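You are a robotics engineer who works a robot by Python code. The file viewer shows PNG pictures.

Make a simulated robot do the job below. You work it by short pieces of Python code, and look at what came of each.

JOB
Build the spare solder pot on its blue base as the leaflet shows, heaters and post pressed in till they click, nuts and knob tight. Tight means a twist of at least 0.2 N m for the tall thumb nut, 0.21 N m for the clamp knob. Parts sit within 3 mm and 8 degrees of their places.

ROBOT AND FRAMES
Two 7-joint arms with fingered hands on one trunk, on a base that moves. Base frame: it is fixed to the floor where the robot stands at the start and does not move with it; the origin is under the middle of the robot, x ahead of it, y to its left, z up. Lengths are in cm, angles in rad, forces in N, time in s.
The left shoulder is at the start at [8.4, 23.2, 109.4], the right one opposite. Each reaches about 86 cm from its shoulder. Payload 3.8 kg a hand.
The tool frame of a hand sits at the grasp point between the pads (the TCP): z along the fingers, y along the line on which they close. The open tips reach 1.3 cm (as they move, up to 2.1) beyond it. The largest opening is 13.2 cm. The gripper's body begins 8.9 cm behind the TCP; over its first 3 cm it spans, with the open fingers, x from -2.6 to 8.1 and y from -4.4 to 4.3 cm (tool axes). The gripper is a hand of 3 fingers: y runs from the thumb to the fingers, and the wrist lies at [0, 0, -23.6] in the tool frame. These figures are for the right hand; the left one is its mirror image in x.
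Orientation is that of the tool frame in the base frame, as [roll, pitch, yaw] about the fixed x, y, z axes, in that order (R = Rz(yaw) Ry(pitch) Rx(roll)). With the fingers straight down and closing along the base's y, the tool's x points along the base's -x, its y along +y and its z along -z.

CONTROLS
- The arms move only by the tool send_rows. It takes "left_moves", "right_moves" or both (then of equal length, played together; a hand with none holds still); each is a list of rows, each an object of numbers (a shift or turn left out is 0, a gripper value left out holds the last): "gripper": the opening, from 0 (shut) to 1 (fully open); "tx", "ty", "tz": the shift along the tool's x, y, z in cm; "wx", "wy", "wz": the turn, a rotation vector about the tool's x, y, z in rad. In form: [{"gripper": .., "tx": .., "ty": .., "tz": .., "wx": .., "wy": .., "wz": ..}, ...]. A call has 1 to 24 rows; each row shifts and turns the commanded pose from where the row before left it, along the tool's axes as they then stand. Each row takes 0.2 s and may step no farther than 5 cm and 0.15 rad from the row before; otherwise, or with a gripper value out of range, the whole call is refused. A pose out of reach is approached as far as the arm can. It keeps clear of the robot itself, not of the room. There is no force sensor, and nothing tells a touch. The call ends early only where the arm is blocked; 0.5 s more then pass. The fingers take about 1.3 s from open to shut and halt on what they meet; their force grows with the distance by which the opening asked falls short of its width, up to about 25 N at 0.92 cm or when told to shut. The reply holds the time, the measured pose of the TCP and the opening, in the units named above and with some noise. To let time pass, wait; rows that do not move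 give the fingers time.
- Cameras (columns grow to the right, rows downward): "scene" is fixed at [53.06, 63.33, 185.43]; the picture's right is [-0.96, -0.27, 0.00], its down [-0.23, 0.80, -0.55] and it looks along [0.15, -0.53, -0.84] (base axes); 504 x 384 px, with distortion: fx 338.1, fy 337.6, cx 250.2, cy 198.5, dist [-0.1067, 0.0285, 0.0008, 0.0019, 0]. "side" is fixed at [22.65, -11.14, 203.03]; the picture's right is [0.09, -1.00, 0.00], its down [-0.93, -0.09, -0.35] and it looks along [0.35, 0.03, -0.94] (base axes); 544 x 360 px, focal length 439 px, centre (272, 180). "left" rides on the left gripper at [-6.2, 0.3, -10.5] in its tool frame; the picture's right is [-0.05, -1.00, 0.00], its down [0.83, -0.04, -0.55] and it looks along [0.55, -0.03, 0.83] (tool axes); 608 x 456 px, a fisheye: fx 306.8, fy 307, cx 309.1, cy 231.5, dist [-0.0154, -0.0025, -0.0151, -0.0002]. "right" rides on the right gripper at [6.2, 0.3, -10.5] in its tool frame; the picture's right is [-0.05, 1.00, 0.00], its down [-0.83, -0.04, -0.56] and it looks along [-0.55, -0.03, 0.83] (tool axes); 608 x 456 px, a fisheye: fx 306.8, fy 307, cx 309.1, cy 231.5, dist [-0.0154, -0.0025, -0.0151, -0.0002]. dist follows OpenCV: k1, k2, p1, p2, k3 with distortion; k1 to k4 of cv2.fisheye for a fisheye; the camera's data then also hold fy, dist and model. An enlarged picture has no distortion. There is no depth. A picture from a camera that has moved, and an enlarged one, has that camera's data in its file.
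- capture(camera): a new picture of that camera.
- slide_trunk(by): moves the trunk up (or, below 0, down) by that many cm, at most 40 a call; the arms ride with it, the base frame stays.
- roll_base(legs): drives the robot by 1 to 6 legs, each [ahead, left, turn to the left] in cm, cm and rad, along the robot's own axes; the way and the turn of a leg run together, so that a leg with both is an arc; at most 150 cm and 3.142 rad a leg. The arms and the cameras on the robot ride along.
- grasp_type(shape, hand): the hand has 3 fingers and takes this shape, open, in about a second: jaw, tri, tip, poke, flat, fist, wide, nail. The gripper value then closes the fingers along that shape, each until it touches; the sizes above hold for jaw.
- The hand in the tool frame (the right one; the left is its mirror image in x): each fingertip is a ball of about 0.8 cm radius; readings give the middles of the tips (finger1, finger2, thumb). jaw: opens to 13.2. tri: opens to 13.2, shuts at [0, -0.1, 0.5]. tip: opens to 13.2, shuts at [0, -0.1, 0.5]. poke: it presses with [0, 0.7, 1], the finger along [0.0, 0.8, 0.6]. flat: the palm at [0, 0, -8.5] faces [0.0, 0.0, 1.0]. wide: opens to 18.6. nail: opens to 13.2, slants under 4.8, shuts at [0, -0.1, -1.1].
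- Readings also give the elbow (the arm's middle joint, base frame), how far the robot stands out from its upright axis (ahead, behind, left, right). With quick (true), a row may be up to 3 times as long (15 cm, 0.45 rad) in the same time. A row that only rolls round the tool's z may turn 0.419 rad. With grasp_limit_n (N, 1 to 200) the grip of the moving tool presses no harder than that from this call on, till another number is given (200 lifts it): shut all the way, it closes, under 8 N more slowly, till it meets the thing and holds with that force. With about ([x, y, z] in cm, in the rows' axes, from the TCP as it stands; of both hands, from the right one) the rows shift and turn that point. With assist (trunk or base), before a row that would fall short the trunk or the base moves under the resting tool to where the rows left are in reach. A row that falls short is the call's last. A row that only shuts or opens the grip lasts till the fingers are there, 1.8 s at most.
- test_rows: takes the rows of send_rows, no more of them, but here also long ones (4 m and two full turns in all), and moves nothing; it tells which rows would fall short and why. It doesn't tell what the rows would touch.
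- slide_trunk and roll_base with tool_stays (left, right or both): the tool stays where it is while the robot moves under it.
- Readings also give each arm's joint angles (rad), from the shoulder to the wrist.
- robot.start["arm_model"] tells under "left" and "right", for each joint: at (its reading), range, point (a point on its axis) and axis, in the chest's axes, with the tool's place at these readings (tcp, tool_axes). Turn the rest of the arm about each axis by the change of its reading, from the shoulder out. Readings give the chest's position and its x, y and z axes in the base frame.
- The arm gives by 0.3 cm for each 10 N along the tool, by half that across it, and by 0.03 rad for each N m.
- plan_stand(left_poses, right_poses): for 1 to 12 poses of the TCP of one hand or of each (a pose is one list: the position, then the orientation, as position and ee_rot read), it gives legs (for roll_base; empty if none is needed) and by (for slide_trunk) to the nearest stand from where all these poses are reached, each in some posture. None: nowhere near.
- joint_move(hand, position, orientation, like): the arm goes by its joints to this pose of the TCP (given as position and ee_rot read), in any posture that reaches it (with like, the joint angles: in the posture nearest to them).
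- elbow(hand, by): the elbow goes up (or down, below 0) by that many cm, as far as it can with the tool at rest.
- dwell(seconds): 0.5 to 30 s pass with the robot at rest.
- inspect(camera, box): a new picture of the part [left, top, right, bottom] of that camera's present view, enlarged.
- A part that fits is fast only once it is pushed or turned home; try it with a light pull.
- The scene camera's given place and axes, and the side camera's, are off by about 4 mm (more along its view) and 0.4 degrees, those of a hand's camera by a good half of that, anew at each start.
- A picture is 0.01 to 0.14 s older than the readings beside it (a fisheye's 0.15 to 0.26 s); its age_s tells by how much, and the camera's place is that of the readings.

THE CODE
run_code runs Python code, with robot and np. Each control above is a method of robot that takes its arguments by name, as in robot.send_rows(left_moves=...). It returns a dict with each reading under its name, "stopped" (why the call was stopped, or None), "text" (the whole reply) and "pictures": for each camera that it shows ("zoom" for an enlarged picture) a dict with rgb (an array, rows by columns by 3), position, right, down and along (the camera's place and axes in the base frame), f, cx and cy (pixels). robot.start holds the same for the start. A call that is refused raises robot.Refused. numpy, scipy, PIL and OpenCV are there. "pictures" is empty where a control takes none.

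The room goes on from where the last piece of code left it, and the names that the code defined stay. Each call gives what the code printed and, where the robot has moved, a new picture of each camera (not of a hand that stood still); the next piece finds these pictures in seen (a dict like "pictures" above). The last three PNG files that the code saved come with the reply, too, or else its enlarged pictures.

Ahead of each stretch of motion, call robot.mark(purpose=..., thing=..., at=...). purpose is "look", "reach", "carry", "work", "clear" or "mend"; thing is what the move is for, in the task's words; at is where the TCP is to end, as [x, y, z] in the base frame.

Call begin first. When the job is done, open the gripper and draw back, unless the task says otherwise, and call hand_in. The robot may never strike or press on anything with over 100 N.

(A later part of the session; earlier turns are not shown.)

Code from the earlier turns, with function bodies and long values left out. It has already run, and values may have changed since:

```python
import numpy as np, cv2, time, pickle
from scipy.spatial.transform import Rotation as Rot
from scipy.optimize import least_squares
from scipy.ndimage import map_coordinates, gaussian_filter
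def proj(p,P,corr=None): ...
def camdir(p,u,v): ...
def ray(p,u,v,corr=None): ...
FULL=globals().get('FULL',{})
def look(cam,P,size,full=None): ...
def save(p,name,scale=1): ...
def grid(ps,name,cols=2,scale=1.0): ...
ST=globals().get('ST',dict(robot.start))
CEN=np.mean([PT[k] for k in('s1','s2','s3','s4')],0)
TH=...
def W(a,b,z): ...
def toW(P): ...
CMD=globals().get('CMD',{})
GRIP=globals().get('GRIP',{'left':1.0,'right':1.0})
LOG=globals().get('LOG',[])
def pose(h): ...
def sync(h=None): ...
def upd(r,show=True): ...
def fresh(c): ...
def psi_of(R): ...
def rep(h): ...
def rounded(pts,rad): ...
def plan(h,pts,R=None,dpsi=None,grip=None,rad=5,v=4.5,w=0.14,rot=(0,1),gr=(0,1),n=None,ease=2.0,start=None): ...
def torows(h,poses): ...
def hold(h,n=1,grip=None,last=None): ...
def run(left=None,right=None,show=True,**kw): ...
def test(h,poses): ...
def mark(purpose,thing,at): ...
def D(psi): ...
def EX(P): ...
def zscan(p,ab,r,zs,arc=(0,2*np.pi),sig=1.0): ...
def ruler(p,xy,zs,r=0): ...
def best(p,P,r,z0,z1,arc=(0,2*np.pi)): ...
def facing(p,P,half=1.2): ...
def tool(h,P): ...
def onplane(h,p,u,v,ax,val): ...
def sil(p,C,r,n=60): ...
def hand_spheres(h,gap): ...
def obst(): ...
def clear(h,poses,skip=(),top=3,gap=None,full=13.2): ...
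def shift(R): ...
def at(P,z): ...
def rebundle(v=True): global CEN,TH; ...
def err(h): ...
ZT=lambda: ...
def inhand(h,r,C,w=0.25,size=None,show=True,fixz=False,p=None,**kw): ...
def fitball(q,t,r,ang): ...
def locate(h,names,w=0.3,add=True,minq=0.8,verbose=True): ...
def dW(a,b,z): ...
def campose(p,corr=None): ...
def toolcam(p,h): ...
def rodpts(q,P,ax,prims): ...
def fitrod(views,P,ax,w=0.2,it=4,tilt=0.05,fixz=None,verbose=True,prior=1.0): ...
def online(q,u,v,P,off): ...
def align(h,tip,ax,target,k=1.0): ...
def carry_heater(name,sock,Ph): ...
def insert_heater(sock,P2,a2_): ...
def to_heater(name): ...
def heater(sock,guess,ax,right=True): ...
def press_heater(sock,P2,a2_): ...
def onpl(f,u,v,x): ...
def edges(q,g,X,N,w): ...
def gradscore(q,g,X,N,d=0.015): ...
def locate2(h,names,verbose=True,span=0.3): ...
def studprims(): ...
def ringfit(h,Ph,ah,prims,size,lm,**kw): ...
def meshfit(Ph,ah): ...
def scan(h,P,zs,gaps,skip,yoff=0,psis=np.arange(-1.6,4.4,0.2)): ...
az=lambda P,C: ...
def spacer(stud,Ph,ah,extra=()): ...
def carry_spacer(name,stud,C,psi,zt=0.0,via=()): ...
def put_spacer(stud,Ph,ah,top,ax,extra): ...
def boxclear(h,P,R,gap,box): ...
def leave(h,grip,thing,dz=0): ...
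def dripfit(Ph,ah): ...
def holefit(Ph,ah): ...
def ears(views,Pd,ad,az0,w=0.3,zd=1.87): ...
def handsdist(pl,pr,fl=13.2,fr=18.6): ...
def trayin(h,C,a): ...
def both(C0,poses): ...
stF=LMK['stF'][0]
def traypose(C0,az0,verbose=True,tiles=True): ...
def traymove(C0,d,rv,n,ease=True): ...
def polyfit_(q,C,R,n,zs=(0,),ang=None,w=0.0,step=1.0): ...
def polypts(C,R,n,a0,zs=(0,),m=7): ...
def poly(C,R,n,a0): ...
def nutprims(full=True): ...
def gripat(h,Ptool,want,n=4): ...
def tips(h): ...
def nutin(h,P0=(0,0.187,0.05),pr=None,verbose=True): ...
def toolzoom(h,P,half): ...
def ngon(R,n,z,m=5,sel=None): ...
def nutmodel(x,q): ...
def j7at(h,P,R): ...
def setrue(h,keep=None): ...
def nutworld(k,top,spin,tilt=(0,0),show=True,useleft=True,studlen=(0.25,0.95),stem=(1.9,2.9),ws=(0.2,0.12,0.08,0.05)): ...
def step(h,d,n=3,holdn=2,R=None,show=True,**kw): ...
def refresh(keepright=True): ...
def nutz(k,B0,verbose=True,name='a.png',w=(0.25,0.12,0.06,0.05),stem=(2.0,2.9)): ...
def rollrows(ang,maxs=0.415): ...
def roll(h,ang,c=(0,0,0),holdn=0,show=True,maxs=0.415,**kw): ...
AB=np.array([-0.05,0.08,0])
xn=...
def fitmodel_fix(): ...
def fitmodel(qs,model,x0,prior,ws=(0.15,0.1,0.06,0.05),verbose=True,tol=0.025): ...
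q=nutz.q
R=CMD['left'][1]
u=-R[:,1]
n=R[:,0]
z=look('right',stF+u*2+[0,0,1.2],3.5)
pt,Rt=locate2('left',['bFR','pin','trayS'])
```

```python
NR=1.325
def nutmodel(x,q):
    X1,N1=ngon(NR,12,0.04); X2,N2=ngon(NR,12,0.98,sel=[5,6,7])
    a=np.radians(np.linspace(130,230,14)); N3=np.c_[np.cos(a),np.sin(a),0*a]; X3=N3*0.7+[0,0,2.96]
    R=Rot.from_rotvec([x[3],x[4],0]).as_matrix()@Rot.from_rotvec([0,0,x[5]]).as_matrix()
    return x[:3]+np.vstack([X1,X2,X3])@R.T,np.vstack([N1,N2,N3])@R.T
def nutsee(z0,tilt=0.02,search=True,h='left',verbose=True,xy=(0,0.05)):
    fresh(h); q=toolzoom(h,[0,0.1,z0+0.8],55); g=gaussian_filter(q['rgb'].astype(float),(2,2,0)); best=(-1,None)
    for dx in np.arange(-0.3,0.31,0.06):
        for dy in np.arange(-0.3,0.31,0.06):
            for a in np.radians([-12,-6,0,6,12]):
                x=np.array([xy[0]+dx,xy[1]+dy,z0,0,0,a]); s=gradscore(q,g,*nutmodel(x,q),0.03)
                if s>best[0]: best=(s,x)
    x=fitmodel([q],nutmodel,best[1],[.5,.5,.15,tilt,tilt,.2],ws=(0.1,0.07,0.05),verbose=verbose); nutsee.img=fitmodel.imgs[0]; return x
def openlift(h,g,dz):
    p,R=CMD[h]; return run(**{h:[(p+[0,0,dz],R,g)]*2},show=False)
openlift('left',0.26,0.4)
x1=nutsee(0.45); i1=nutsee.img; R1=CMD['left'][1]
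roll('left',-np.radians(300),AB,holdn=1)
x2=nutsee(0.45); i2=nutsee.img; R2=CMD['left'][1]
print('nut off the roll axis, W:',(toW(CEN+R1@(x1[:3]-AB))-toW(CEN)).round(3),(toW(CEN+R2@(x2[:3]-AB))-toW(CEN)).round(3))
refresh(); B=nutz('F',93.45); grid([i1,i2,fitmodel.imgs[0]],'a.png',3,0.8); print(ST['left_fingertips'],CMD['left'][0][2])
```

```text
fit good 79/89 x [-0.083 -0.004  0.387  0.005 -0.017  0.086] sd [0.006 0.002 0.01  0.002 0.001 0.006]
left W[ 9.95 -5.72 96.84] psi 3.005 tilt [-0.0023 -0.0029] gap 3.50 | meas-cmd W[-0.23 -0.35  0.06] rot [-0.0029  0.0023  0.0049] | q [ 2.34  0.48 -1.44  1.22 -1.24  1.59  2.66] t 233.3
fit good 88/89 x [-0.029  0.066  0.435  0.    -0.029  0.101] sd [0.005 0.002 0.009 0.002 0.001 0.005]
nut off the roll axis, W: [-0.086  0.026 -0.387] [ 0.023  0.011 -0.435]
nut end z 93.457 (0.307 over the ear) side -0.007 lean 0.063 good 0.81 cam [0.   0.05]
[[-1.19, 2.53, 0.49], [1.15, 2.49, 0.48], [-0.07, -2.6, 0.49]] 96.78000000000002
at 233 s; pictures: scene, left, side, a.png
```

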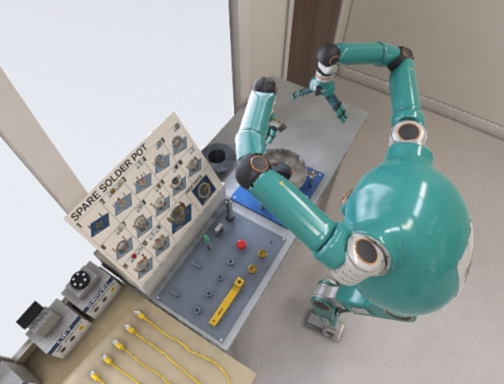

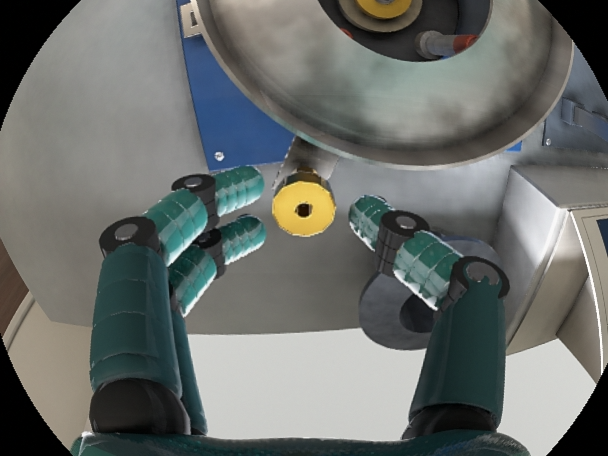

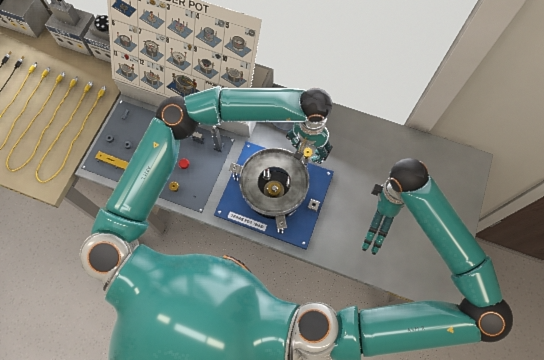

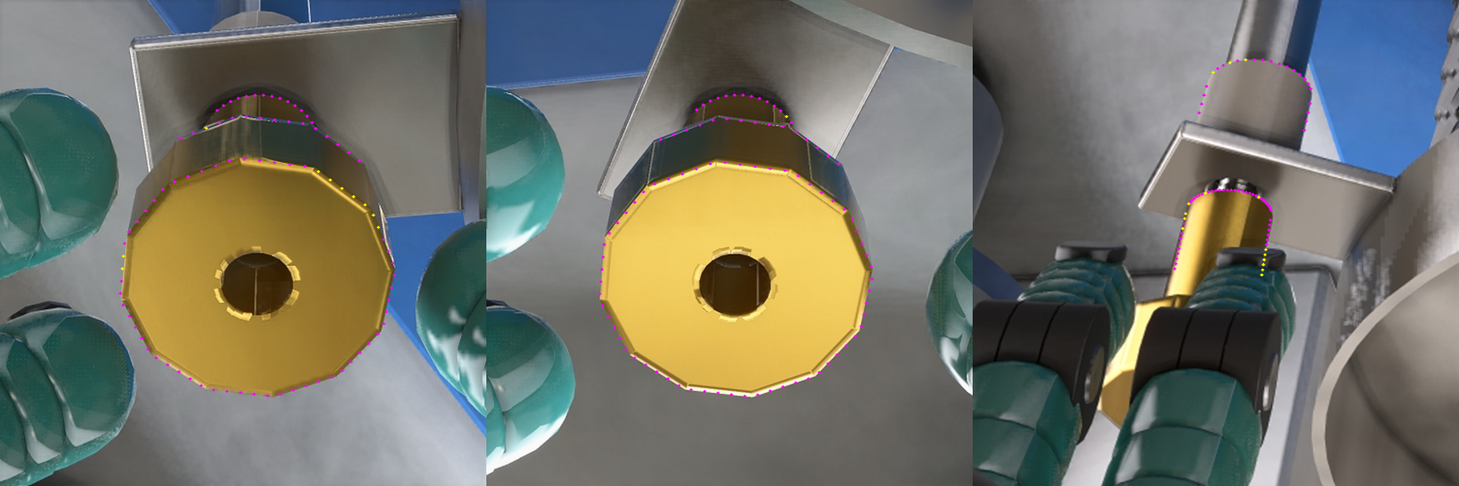

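```python
def regrip(h,z,N,dxy=(0,0,0),dang=0):
    p,R=CMD[h]; R2=R@Rot.from_rotvec([0,0,dang]).as_matrix(); p2=at(p+np.array(dxy)+R@AB-R2@AB,z)
    run(**{h:[(p2,R2,GRIP[h]),(p2,R2,GRIP[h]*0.8)]},show=False); run(**{h:hold(h,1,0)},show=False,grasp_limit_n=N)
def status(k,B0,z0):
    refresh(); B=nutz(k,B0,name=None); im=fitmodel.imgs[0]; x=nutsee(z0); print('   tips',ST['left_fingertips'],'gap',ST['left_finger_gap']); status.imgs=[im,nutsee.img]; return B,x
regrip('left',96.42,12,dang=0.09)
roll('left',np.radians(300)-0.09,AB,holdn=1)
B,x=status('F',93.38,0.15); ims=status.imgs
openlift('left',0.26,0.38); roll('left',-np.radians(300),AB,show=False)
regrip('left',96.36,12,dang=0.09)
roll('left',np.radians(300)-0.09,AB,holdn=1)
B,x=status('F',93.3,0.15); grid(ims+status.imgs,'a.png',2,0.9)
```

```text
left W[ 9.99 -5.51 96.42] psi -2.238 tilt [-0.0061 -0.0052] gap 1.50 | meas-cmd W[-0.09 -0.16  0.  ] rot [-0.0052  0.0061 -0.0023] | q [ 2.17  0.44 -1.16  1.23 -1.48  1.76 -2.54] t 238.5
nut end z 93.332 (0.182 over the ear) side -0.024 lean 0.033 good 0.95 cam [-0.02 -0.04]
fit good 70/89 x [-0.106  0.047 -0.008  0.004 -0.015 -0.099] sd [0.006 0.003 0.011 0.002 0.001 0.006]
   tips [[-1.27, 1.75, 0.53], [1.24, 1.42, 0.54], [0.08, -1.78, 0.45]] gap 1.5
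left W[ 9.79 -5.57 96.32] psi -2.235 tilt [-0.0018  0.0007] gap 1.55 | meas-cmd W[-0.29 -0.23 -0.04] rot [0.0007 0.0018 0.0007] | q [ 2.16  0.44 -1.16  1.23 -1.48  1.77 -2.53] t 247.7
nut end z 93.254 (0.104 over the ear) side -0.006 lean 0.009 good 0.97 cam [-0.   -0.04]
fit good 63/89 x [-0.045  0.037 -0.03   0.003 -0.014 -0.201] sd [0.006 0.003 0.01  0.002 0.001 0.006]
   tips [[-1.19, 1.58, 0.51], [1.22, 1.29, 0.56], [-0.08, -1.67, 0.38]] gap 1.55
at 248 s; pictures: scene, left, side, a.png
```

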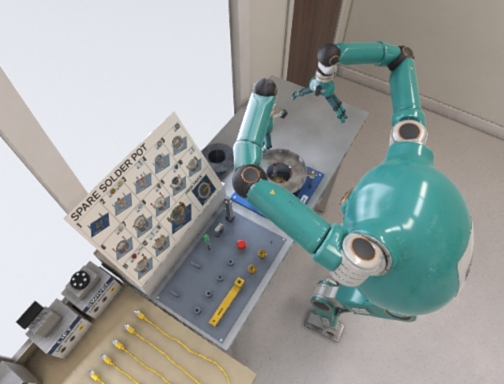

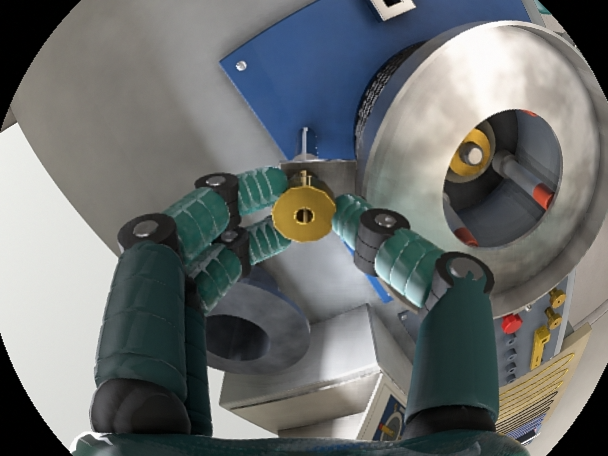

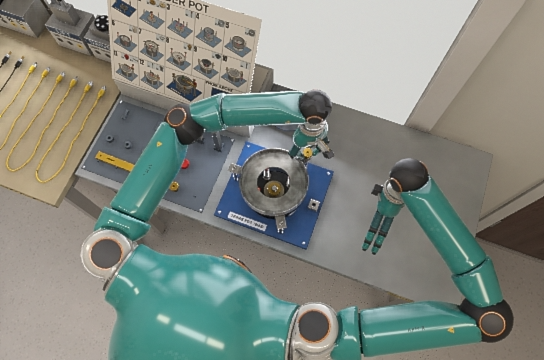

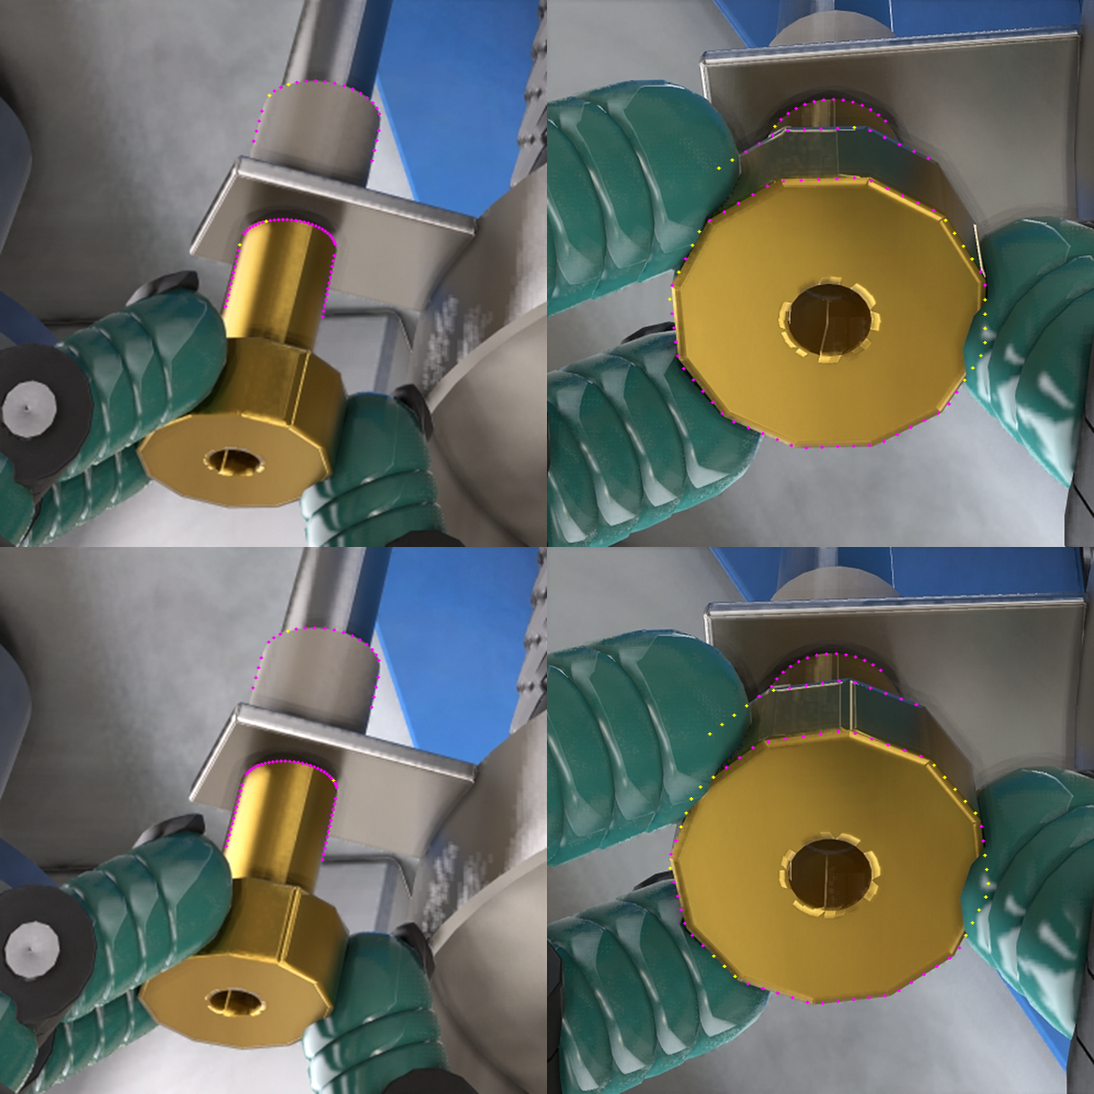

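```python
openlift('left',0.26,0.38); roll('left',-(np.radians(300)+0.17),AB,show=False)
regrip('left',96.32,12)
roll('left',np.radians(300)+0.17,AB,holdn=1)
B,x=status('F',93.2,0.1); grid(status.imgs,'a.png',2,1.1)
```

```text
left W[ 9.89 -5.59 96.29] psi -2.236 tilt [-0.0031 -0.0043] gap 1.53 | meas-cmd W[-0.2  -0.24 -0.03] rot [-0.0043  0.0031 -0.0003] | q [ 2.16  0.44 -1.16  1.23 -1.48  1.77 -2.53] t 257.7
nut end z 93.168 (0.018 over the ear) side 0.004 lean -0.011 good 0.87 cam [-0.01 -0.05]
fit good 63/89 x [-0.06   0.072  0.06  -0.    -0.015 -0.004] sd [0.007 0.003 0.011 0.002 0.002 0.007]
   tips [[-1.18, 1.63, 0.52], [1.2, 1.33, 0.59], [-0.02, -1.69, 0.36]] gap 1.53
at 258 s; pictures: scene, side, a.png
```

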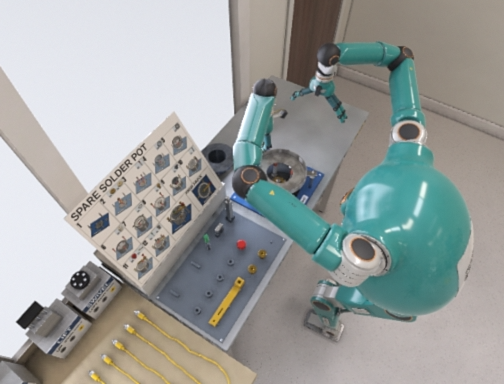

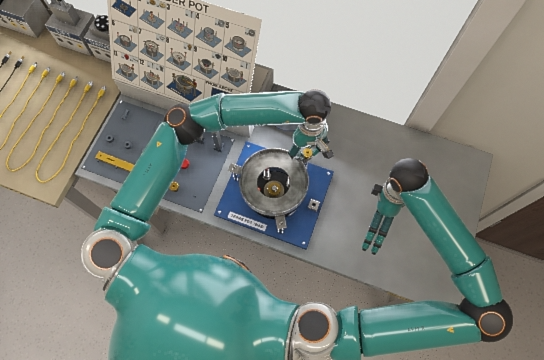

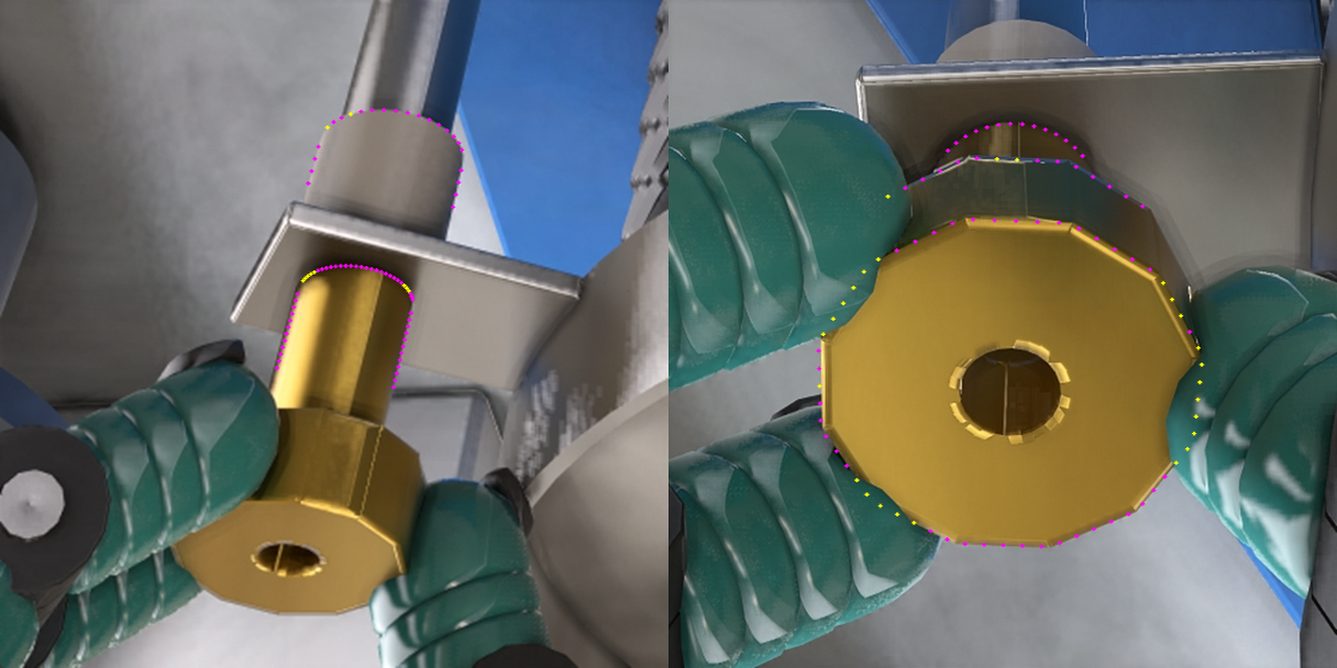

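```python
def camrot(f0,f1,verbose=True):
    """small motion of a hand camera between two pictures, from the still scene: turn about the base's axes"""
    g0,g1=[cv2.cvtColor(f['rgb'],cv2.COLOR_RGB2GRAY) for f in(f0,f1)]; v=f0['rgb'].astype(int)
    teal=((v[...,1]-v[...,0]>14)&(v[...,2]-v[...,0]>8)&(v[...,1]>v[...,2]-12)).astype(np.uint8)
    m=1-cv2.dilate(teal,np.ones((31,31),np.uint8)); H,Wd=m.shape; yy,xx=np.mgrid[:H,:Wd]
    m[np.hypot(xx-309,yy-231)>300]=0; m[400:]=0; m[np.hypot(xx-304,yy-210)<60]=0; m[(yy>160)&(xx>80)&(xx<260)]=0; m[(yy>190)&(xx>330)&(xx<520)]=0
    p0=cv2.goodFeaturesToTrack(g0,300,0.01,6,mask=m); p1,st,_=cv2.calcOpticalFlowPyrLK(g0,g1,p0,None,winSize=(15,15),maxLevel=2)
    p0=p0[st[:,0]==1,0]; p1=p1[st[:,0]==1,0]; o,R=campose(f0)
    d0=np.array([camdir(f0,*(p+.5)) for p in p0])@R.T; d1=np.array([camdir(f0,*(p+.5)) for p in p1])@R.T
    L=[]
    for d in d0:
        l=200.
        if d[2]<-0.05:
            w=toW(o+d*(94-o[2])/d[2]); w2=toW(o+d*(85-o[2])/d[2])
            l=(94-o[2])/d[2] if np.hypot(w[0],w[1])<9.3 else (85-o[2])/d[2] if (-15<w2[0]<32 and -55<w2[1]<60) else min(200,-o[2]/d[2])
        L.append(l)
    L=np.array(L)[:,None]
    def res(x):
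        v=d0*L-x[:3]; v/=np.linalg.norm(v,axis=1,keepdims=True); return np.r_[(Rot.from_rotvec(x[3:]).apply(d1)-v).ravel()/0.0005,x[:3]/0.2]
    S=least_squares(res,np.zeros(6),loss='cauchy',x_scale=[1,1,1,.03,.03,.03]); sd=np.sqrt(np.diag(np.linalg.inv(S.jac.T@S.jac)))
    if verbose: print('camrot n',len(p0),'turn',S.x[3:].round(4),'sd',sd[5].round(4),'shift',S.x[:3].round(2))
    return S.x
def twist(h='left'):
    return Rot.from_matrix(pose(h)[1]@CMD[h][1].T).as_rotvec()[2]
def brief(z0=0.08,save_=None):
    x=nutsee(z0,verbose=False); print('   psi %.2f lag %.4f spin %.3f at %s tips %s q7 %.3f'%((psi_of(CMD['left'][1])-TH+np.pi)%(2*np.pi)-np.pi,twist(),x[5],x[:3].round(2),ST['left_fingertips'],ST['left_joint angles'][6])); return x
openlift('left',0.26,0.38); roll('left',-np.radians(300),AB,show=False)
regrip('left',96.25,15); x0=brief(); ims=[nutsee.img]
for i in range(8):
    roll('left',0.6,AB,holdn=1,show=False); x=brief(); ims.append(nutsee.img)
    if abs(x[5]-x0[5])>0.12 or twist()>0.009: break
refresh(); nutz('F',93.15,name=None); grid(ims[-3:]+[fitmodel.imgs[0]],'a.png',2,0.9)
```

```text
psi 3.00 lag -0.0001 spin 0.005 at [-0.07  0.05  0.13] tips [[-1.21, 1.72, 0.52], [1.23, 1.52, 0.49], [-0.11, -1.85, 0.35]] q7 2.667
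   psi 2.40 lag -0.0061 spin -0.029 at [-0.12  0.11  0.05] tips [[-1.21, 1.72, 0.52], [1.24, 1.33, 0.54], [0.06, -1.74, 0.29]] q7 2.063
   psi 1.80 lag -0.0031 spin -0.012 at [-0.15  0.12  0.01] tips [[-1.21, 1.72, 0.52], [1.24, 1.33, 0.54], [0.04, -1.64, 0.37]] q7 1.477
   psi 1.20 lag -0.0041 spin -0.034 at [-0.16  0.09  0.  ] tips [[-1.21, 1.72, 0.52], [1.24, 1.33, 0.54], [0.04, -1.64, 0.37]] q7 0.883
   psi 0.60 lag -0.0051 spin -0.041 at [-0.05  0.09  0.27] tips [[-1.21, 1.72, 0.52], [1.24, 1.33, 0.54], [0.04, -1.64, 0.37]] q7 0.290
   psi 0.00 lag -0.0063 spin -0.064 at [-0.07  0.07  0.26] tips [[-1.21, 1.72, 0.52], [1.2, 1.31, 0.51], [0.04, -1.64, 0.37]] q7 -0.305
   psi -0.60 lag -0.0033 spin -0.062 at [-0.06  0.07  0.28] tips [[-1.21, 1.72, 0.52], [1.2, 1.31, 0.51], [0.04, -1.64, 0.37]] q7 -0.899
   psi -1.20 lag -0.0033 spin -0.051 at [-0.09  0.06  0.24] tips [[-1.21, 1.72, 0.52], [1.2, 1.31, 0.51], [0.04, -1.64, 0.37]] q7 -1.501
   psi -1.80 lag 0.0007 spin -0.158 at [-0.23 -0.03  0.02] tips [[-1.15, 1.59, 0.49], [1.26, 1.17, 0.33], [-0.03, -1.61, 0.29]] q7 -2.100
nut end z 93.099 (-0.051 over the ear) side -0.020 lean 0.016 good 0.97 cam [-0.01 -0.01]
at 272 s; pictures: scene, left, side, a.png
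```

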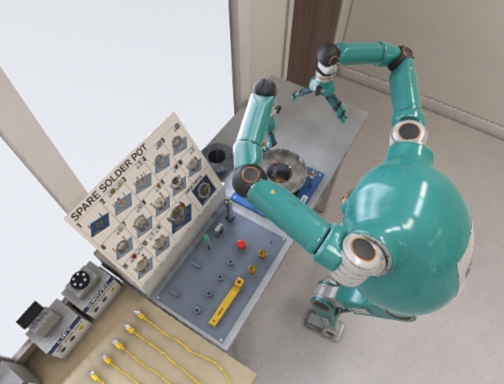

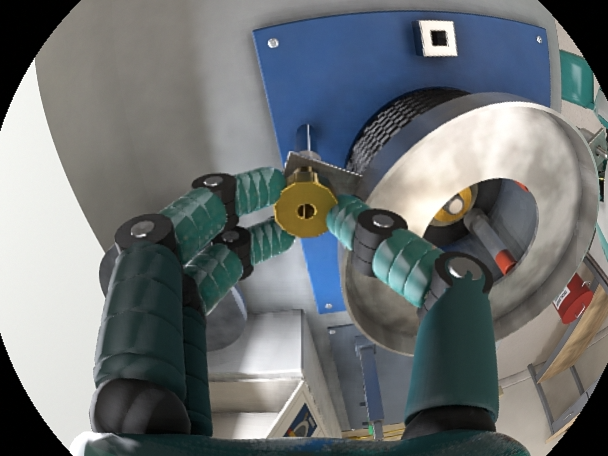

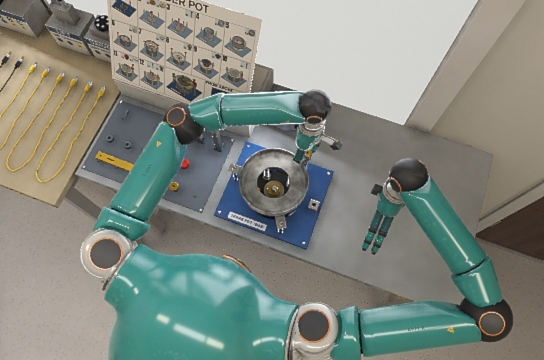

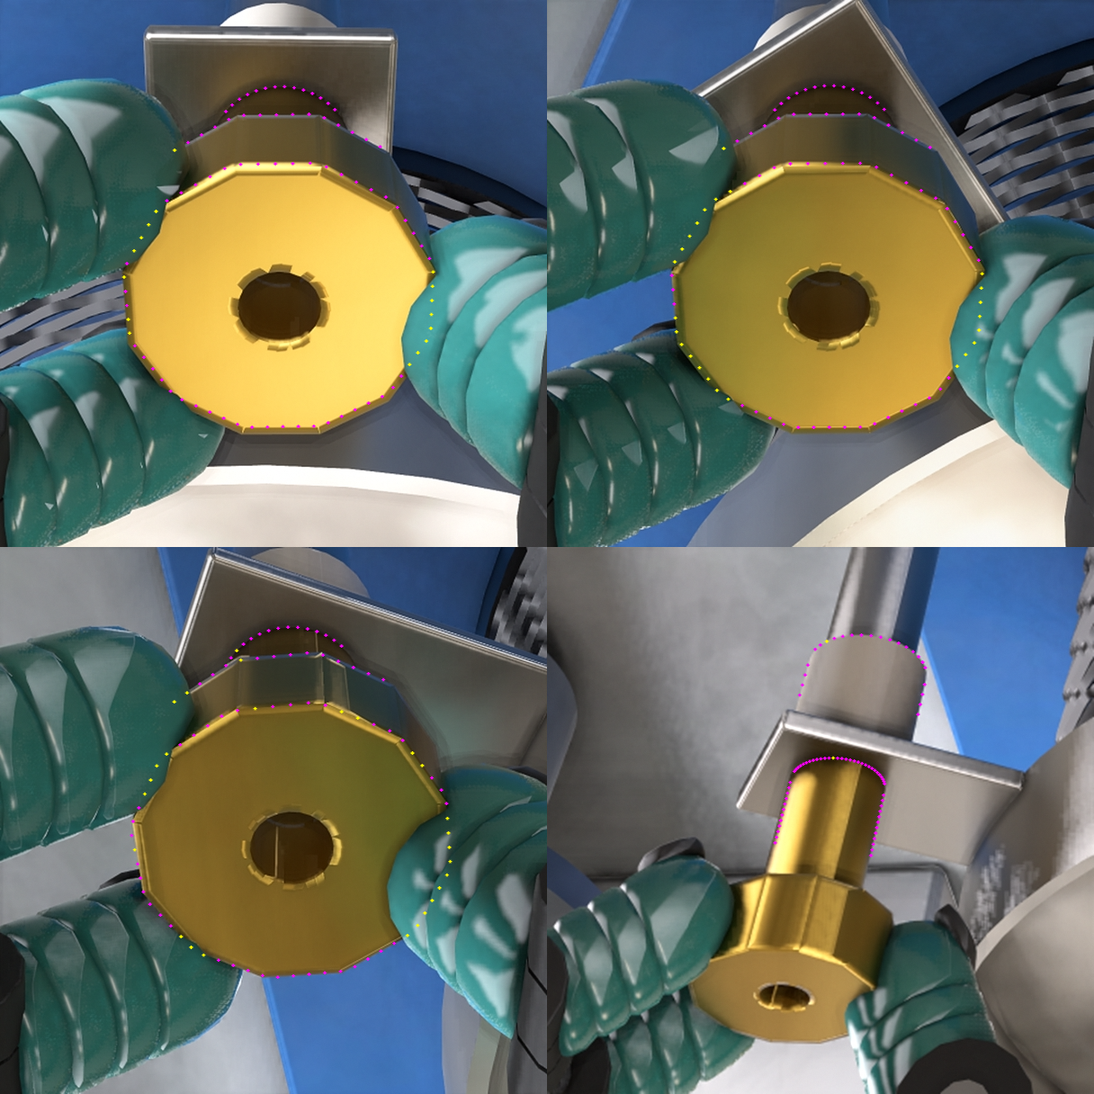

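```python
f0=fresh('left'); t0=twist()
openlift('left',0.26,0.42); f1=fresh('left'); print('lag',round(t0,4),'->',round(twist(),4)); camrot(f0,f1)
x=nutsee(0.55); print(ST['left_fingertips'])
back=np.radians(60)-x[5]
roll('left',-back,AB,holdn=1)
x=nutsee(0.55); R=CMD['left'][1]; d=R@(x[:3]-AB); d[2]=0; print('off',toW(CEN+d).round(3),'top',(CMD['left'][0][2]+0.095-x[2]).round(3))
save(nutsee.img,'a.png')
```

```text
lag 0.0007 -> 0.0007
camrot n 131 turn [-0.0086 -0.004  -0.0018] sd 0.0002 shift [-0.15 -0.03  0.64]
fit good 75/89 x [-0.059 -0.026  0.589  0.    -0.013 -0.112] sd [0.006 0.002 0.011 0.002 0.001 0.007]
[[-1.15, 2.25, 0.5], [1.22, 1.97, 0.49], [-0.09, -2.24, 0.41]]
left W[ 9.94 -5.71 96.69] psi -0.634 tilt [ 0.0009 -0.0018] gap 3.54 | meas-cmd W[-0.1  -0.24  0.02] rot [-0.0018 -0.0009  0.0065] | q [ 2.19  0.45 -1.21  1.22 -1.44  1.74 -0.94] t 274.1
fit good 78/89 x [ 0.204 -0.163  0.775  0.003 -0.013 -0.007] sd [0.006 0.002 0.01  0.002 0.001 0.006]
off [-0.349 -0.043 86.685] top 95.99
at 274 s; pictures: scene, left, side, a.png
```

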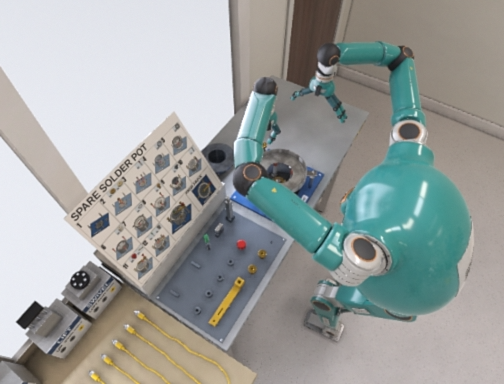

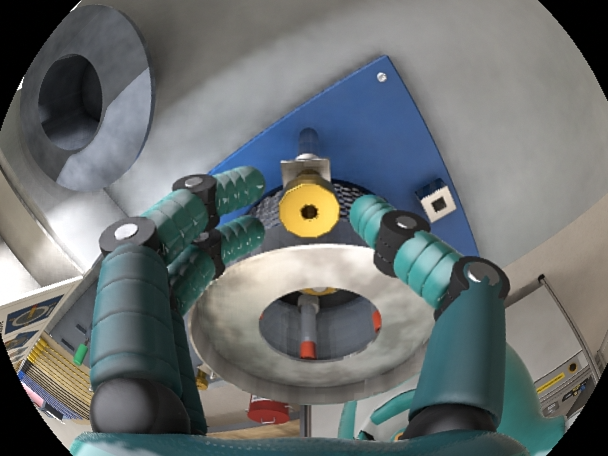

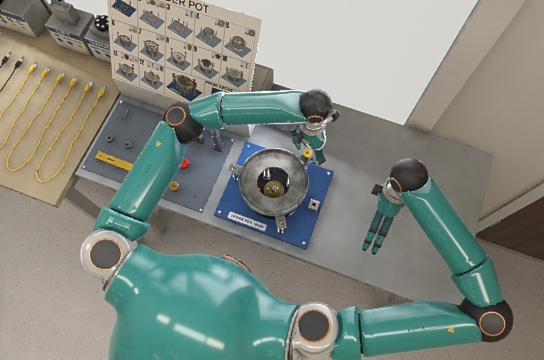

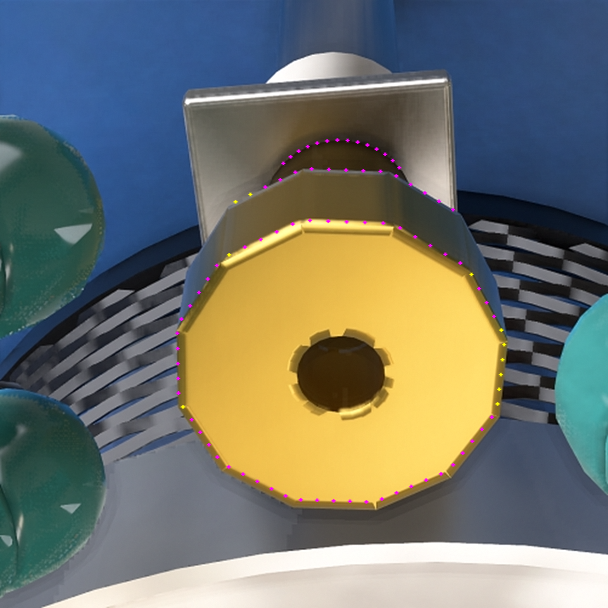

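```python
regrip('left',95.97,20,dxy=dW(-0.2,-0.02,0)); x0=brief(-0.05); ims=[nutsee.img]
for i in range(3):
    roll('left',0.2,AB,holdn=2,show=False); x=brief(-0.05); ims.append(nutsee.img)
    if abs(x[5]-x0[5])>0.2 or twist()>0.012: break
refresh(); nutz('F',93.1,name=None); grid(ims[-3:]+[fitmodel.imgs[0]],'a.png',2,0.9)
```

```text
psi -0.64 lag 0.0035 spin 0.001 at [0.05 0.08 0.08] tips [[-1.19, 1.6, 0.53], [1.19, 1.4, 0.51], [0.02, -1.76, 0.46]] q7 -0.925
   psi -0.84 lag 0.0025 spin -0.017 at [0.04 0.1  0.05] tips [[-1.19, 1.6, 0.53], [1.17, 1.27, 0.52], [0.02, -1.76, 0.46]] q7 -1.127
   psi -1.04 lag 0.0005 spin -0.035 at [0.04 0.11 0.03] tips [[-1.19, 1.6, 0.53], [1.17, 1.27, 0.52], [0.02, -1.76, 0.46]] q7 -1.326
   psi -1.24 lag 0.0065 spin -0.070 at [0.02 0.12 0.01] tips [[-1.19, 1.6, 0.53], [1.17, 1.27, 0.52], [0.02, -1.76, 0.46]] q7 -1.524
nut end z 92.858 (-0.292 over the ear) side -0.011 lean 0.006 good 0.88 cam [-0.02 -0.03]
at 279 s; pictures: scene, left, side, a.png
```

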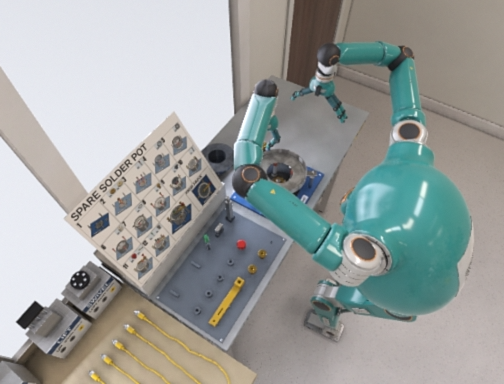

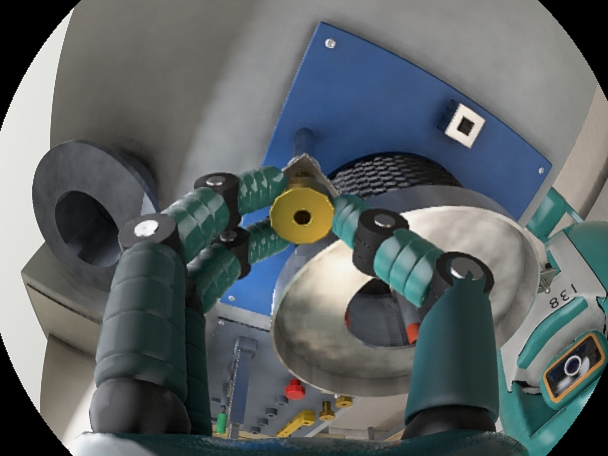

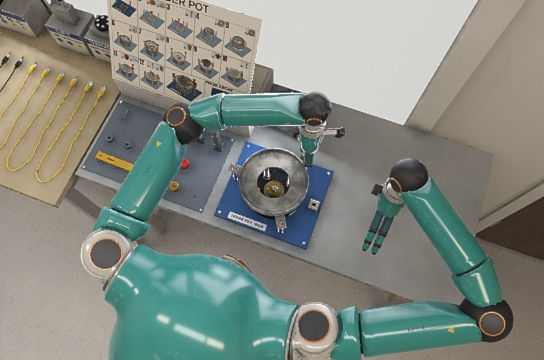

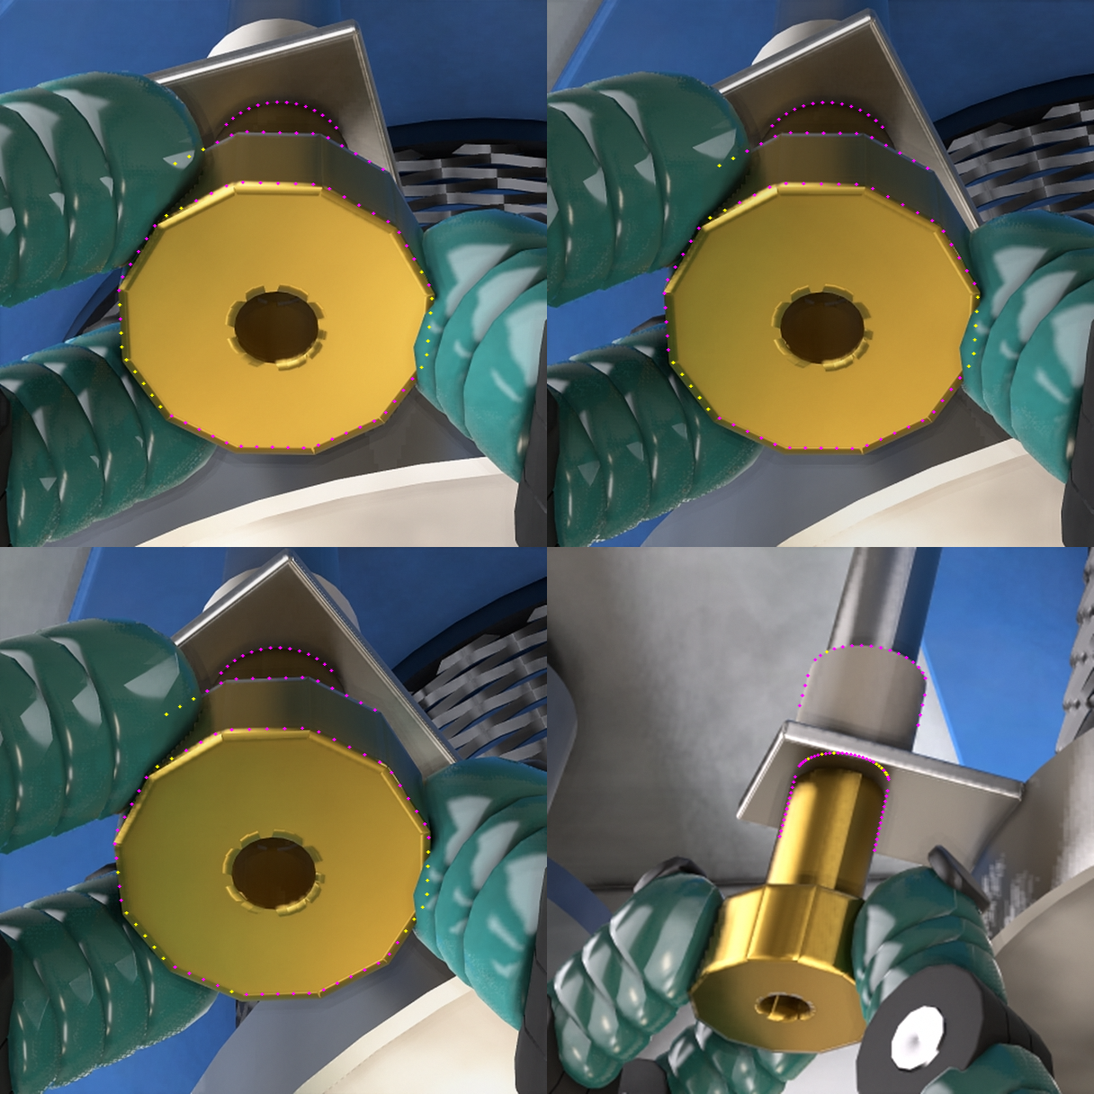

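```python
f0=fresh('left')
roll('left',0.17,AB,holdn=2,show=False); x=brief(-0.05); f1=FULL['left']; save(nutsee.img,'a.png')
refresh(); save(look('right',stF+[0,0,1],7),'b.png',1.3)
```

```text
psi -1.41 lag 0.0065 spin 0.278 at [-0.24  0.11 -0.07] tips [[-1.22, 1.51, 0.49], [1.26, 0.67, 0.31], [-0.04, -1.35, 0.29]] q7 -1.691
at 280 s; pictures: scene, left, side, a.png, b.png
```

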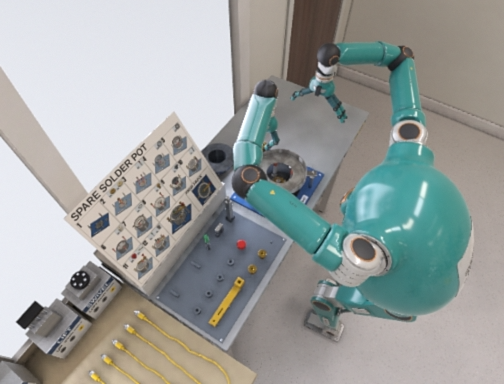

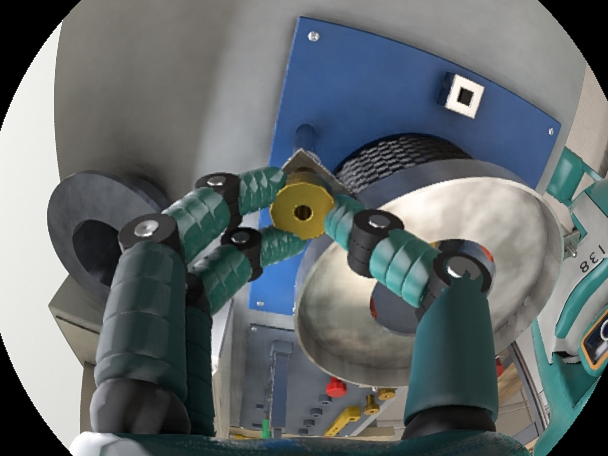

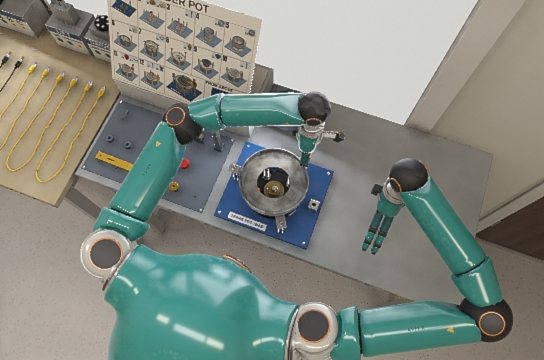

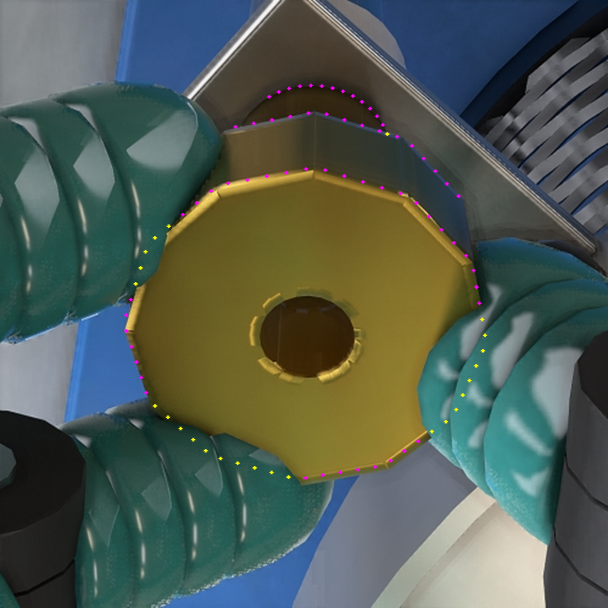

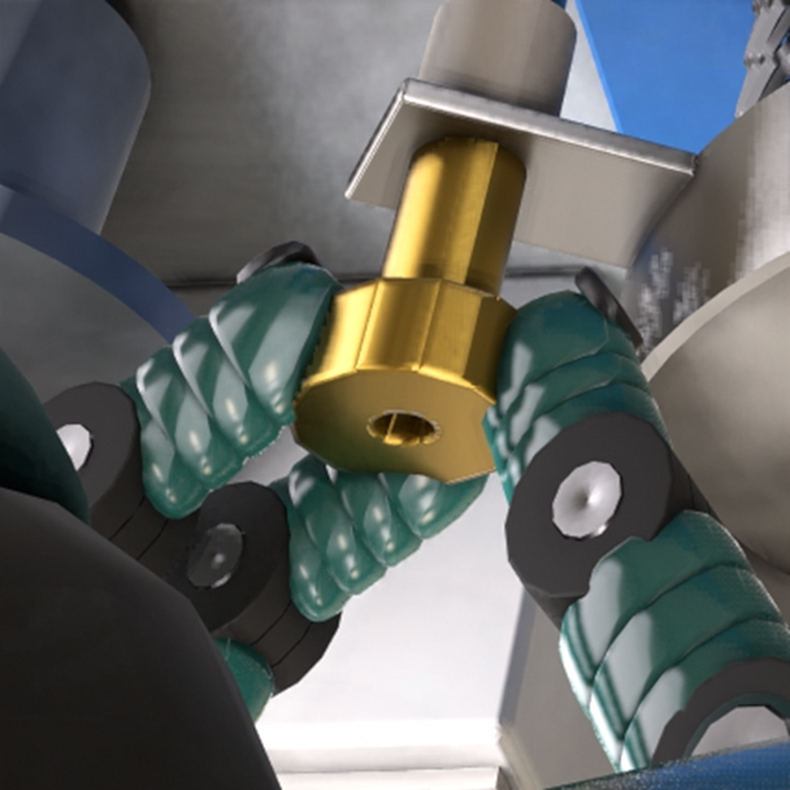

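```python
f0=fresh('left'); t0=twist(); q0=np.array(ST['left_joint angles'])
run(left=hold('left',1,0.16)+hold('left',2,0.16),show=False); f1=fresh('left'); print('lag',round(t0,4),'->',round(twist(),4),(np.array(ST['left_joint angles'])-q0).round(4)); camrot(f0,f1)
x=brief(-0.05); save(nutsee.img,'a.png'); print(ST['left_finger_gap'])
print([ (round(l['time'],1),l['left_joint angles'][6],np.round(l['left_ee_rot'],4).tolist()) for l in LOG[-8:]])
```

```text
lag 0.0065 -> 0.0055 [ 0.002 -0.002  0.002 -0.005  0.    -0.002  0.   ]
camrot n 116 turn [-0.0039 -0.0019 -0.0026] sd 0.0003 shift [-0.07 -0.15  0.05]
   psi -1.41 lag 0.0055 spin 0.279 at [-0.04  0.1  -0.01] tips [[-1.22, 1.8, 0.5], [1.25, 1.01, 0.29], [0.0, -1.71, 0.36]] q7 -1.691
1.98
[(274.1, -0.935, [3.142, 0.002, 2.238]), (275.1, -0.927, [-3.141, 0.003, 2.235]), (276.3, -0.925, [-3.141, 0.003, 2.235]), (277.2, -1.127, [-3.14, 0.004, 2.034]), (278.1, -1.326, [3.139, 0.001, 1.832]), (279.0, -1.524, [-3.14, 0.003, 1.638]), (280.0, -1.691, [3.139, -0.004, 1.468]), (281.2, -1.691, [3.14, -0.002, 1.467])]
at 281 s; pictures: scene, left, side, a.png
```

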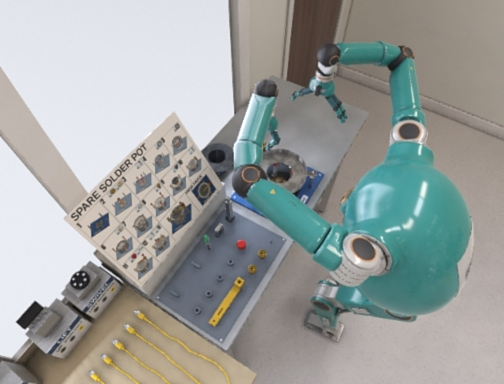

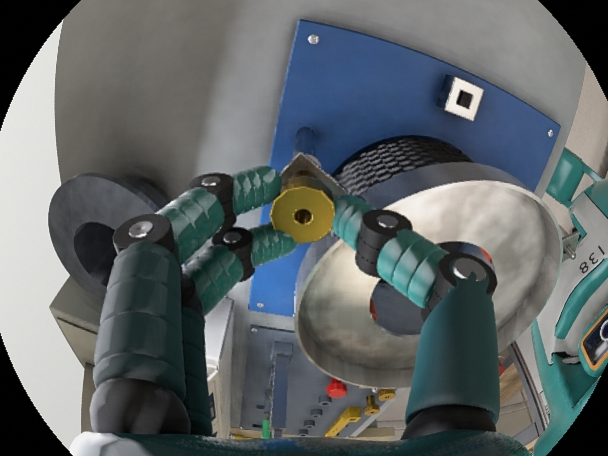

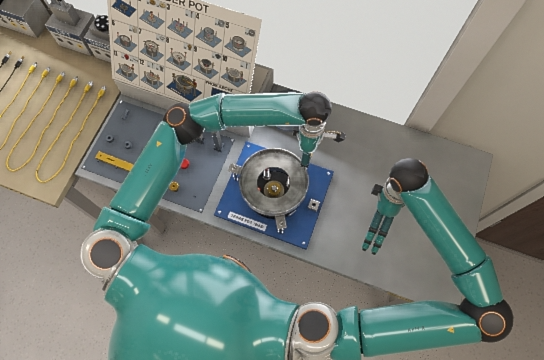

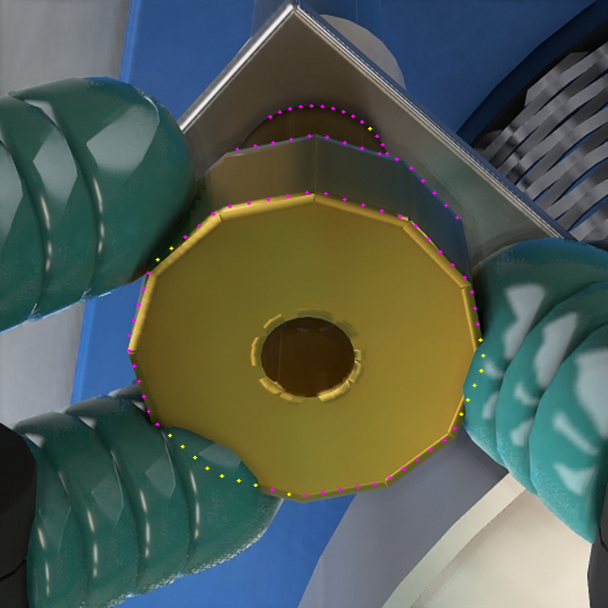

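```python
def nutang(x): return (psi_of(CMD['left'][1])-TH)-x[5]
openlift('left',0.26,0.6)
roll('left',-0.769,AB,holdn=0,show=False)
regrip('left',95.9,25); x0=brief(-0.15); ims=[nutsee.img]
p,R=CMD['left']; R2=R@Rot.from_rotvec([0,0,0.085]).as_matrix(); R3=R@Rot.from_rotvec([0,0,0.17]).as_matrix()
run(left=[(p-0.06*R2[:,0],R2,0),(p-0.12*R3[:,0],R3,0),(p-0.12*R3[:,0],R3,0)],show=False); x=brief(-0.15); ims.append(nutsee.img)
grid(ims,'a.png',2)
```

```text
psi -0.64 lag -0.0005 spin -0.029 at [-0.02  0.11 -0.06] tips [[-1.17, 1.68, 0.52], [1.23, 1.48, 0.55], [-0.07, -1.72, 0.4]] q7 -0.927
   psi -0.81 lag 0.0095 spin -0.157 at [ 0.    0.08 -0.08] tips [[-1.24, 1.67, 0.51], [1.21, 1.31, 0.49], [-0.07, -1.72, 0.4]] q7 -1.094
at 286 s; pictures: scene, left, side, a.png
```

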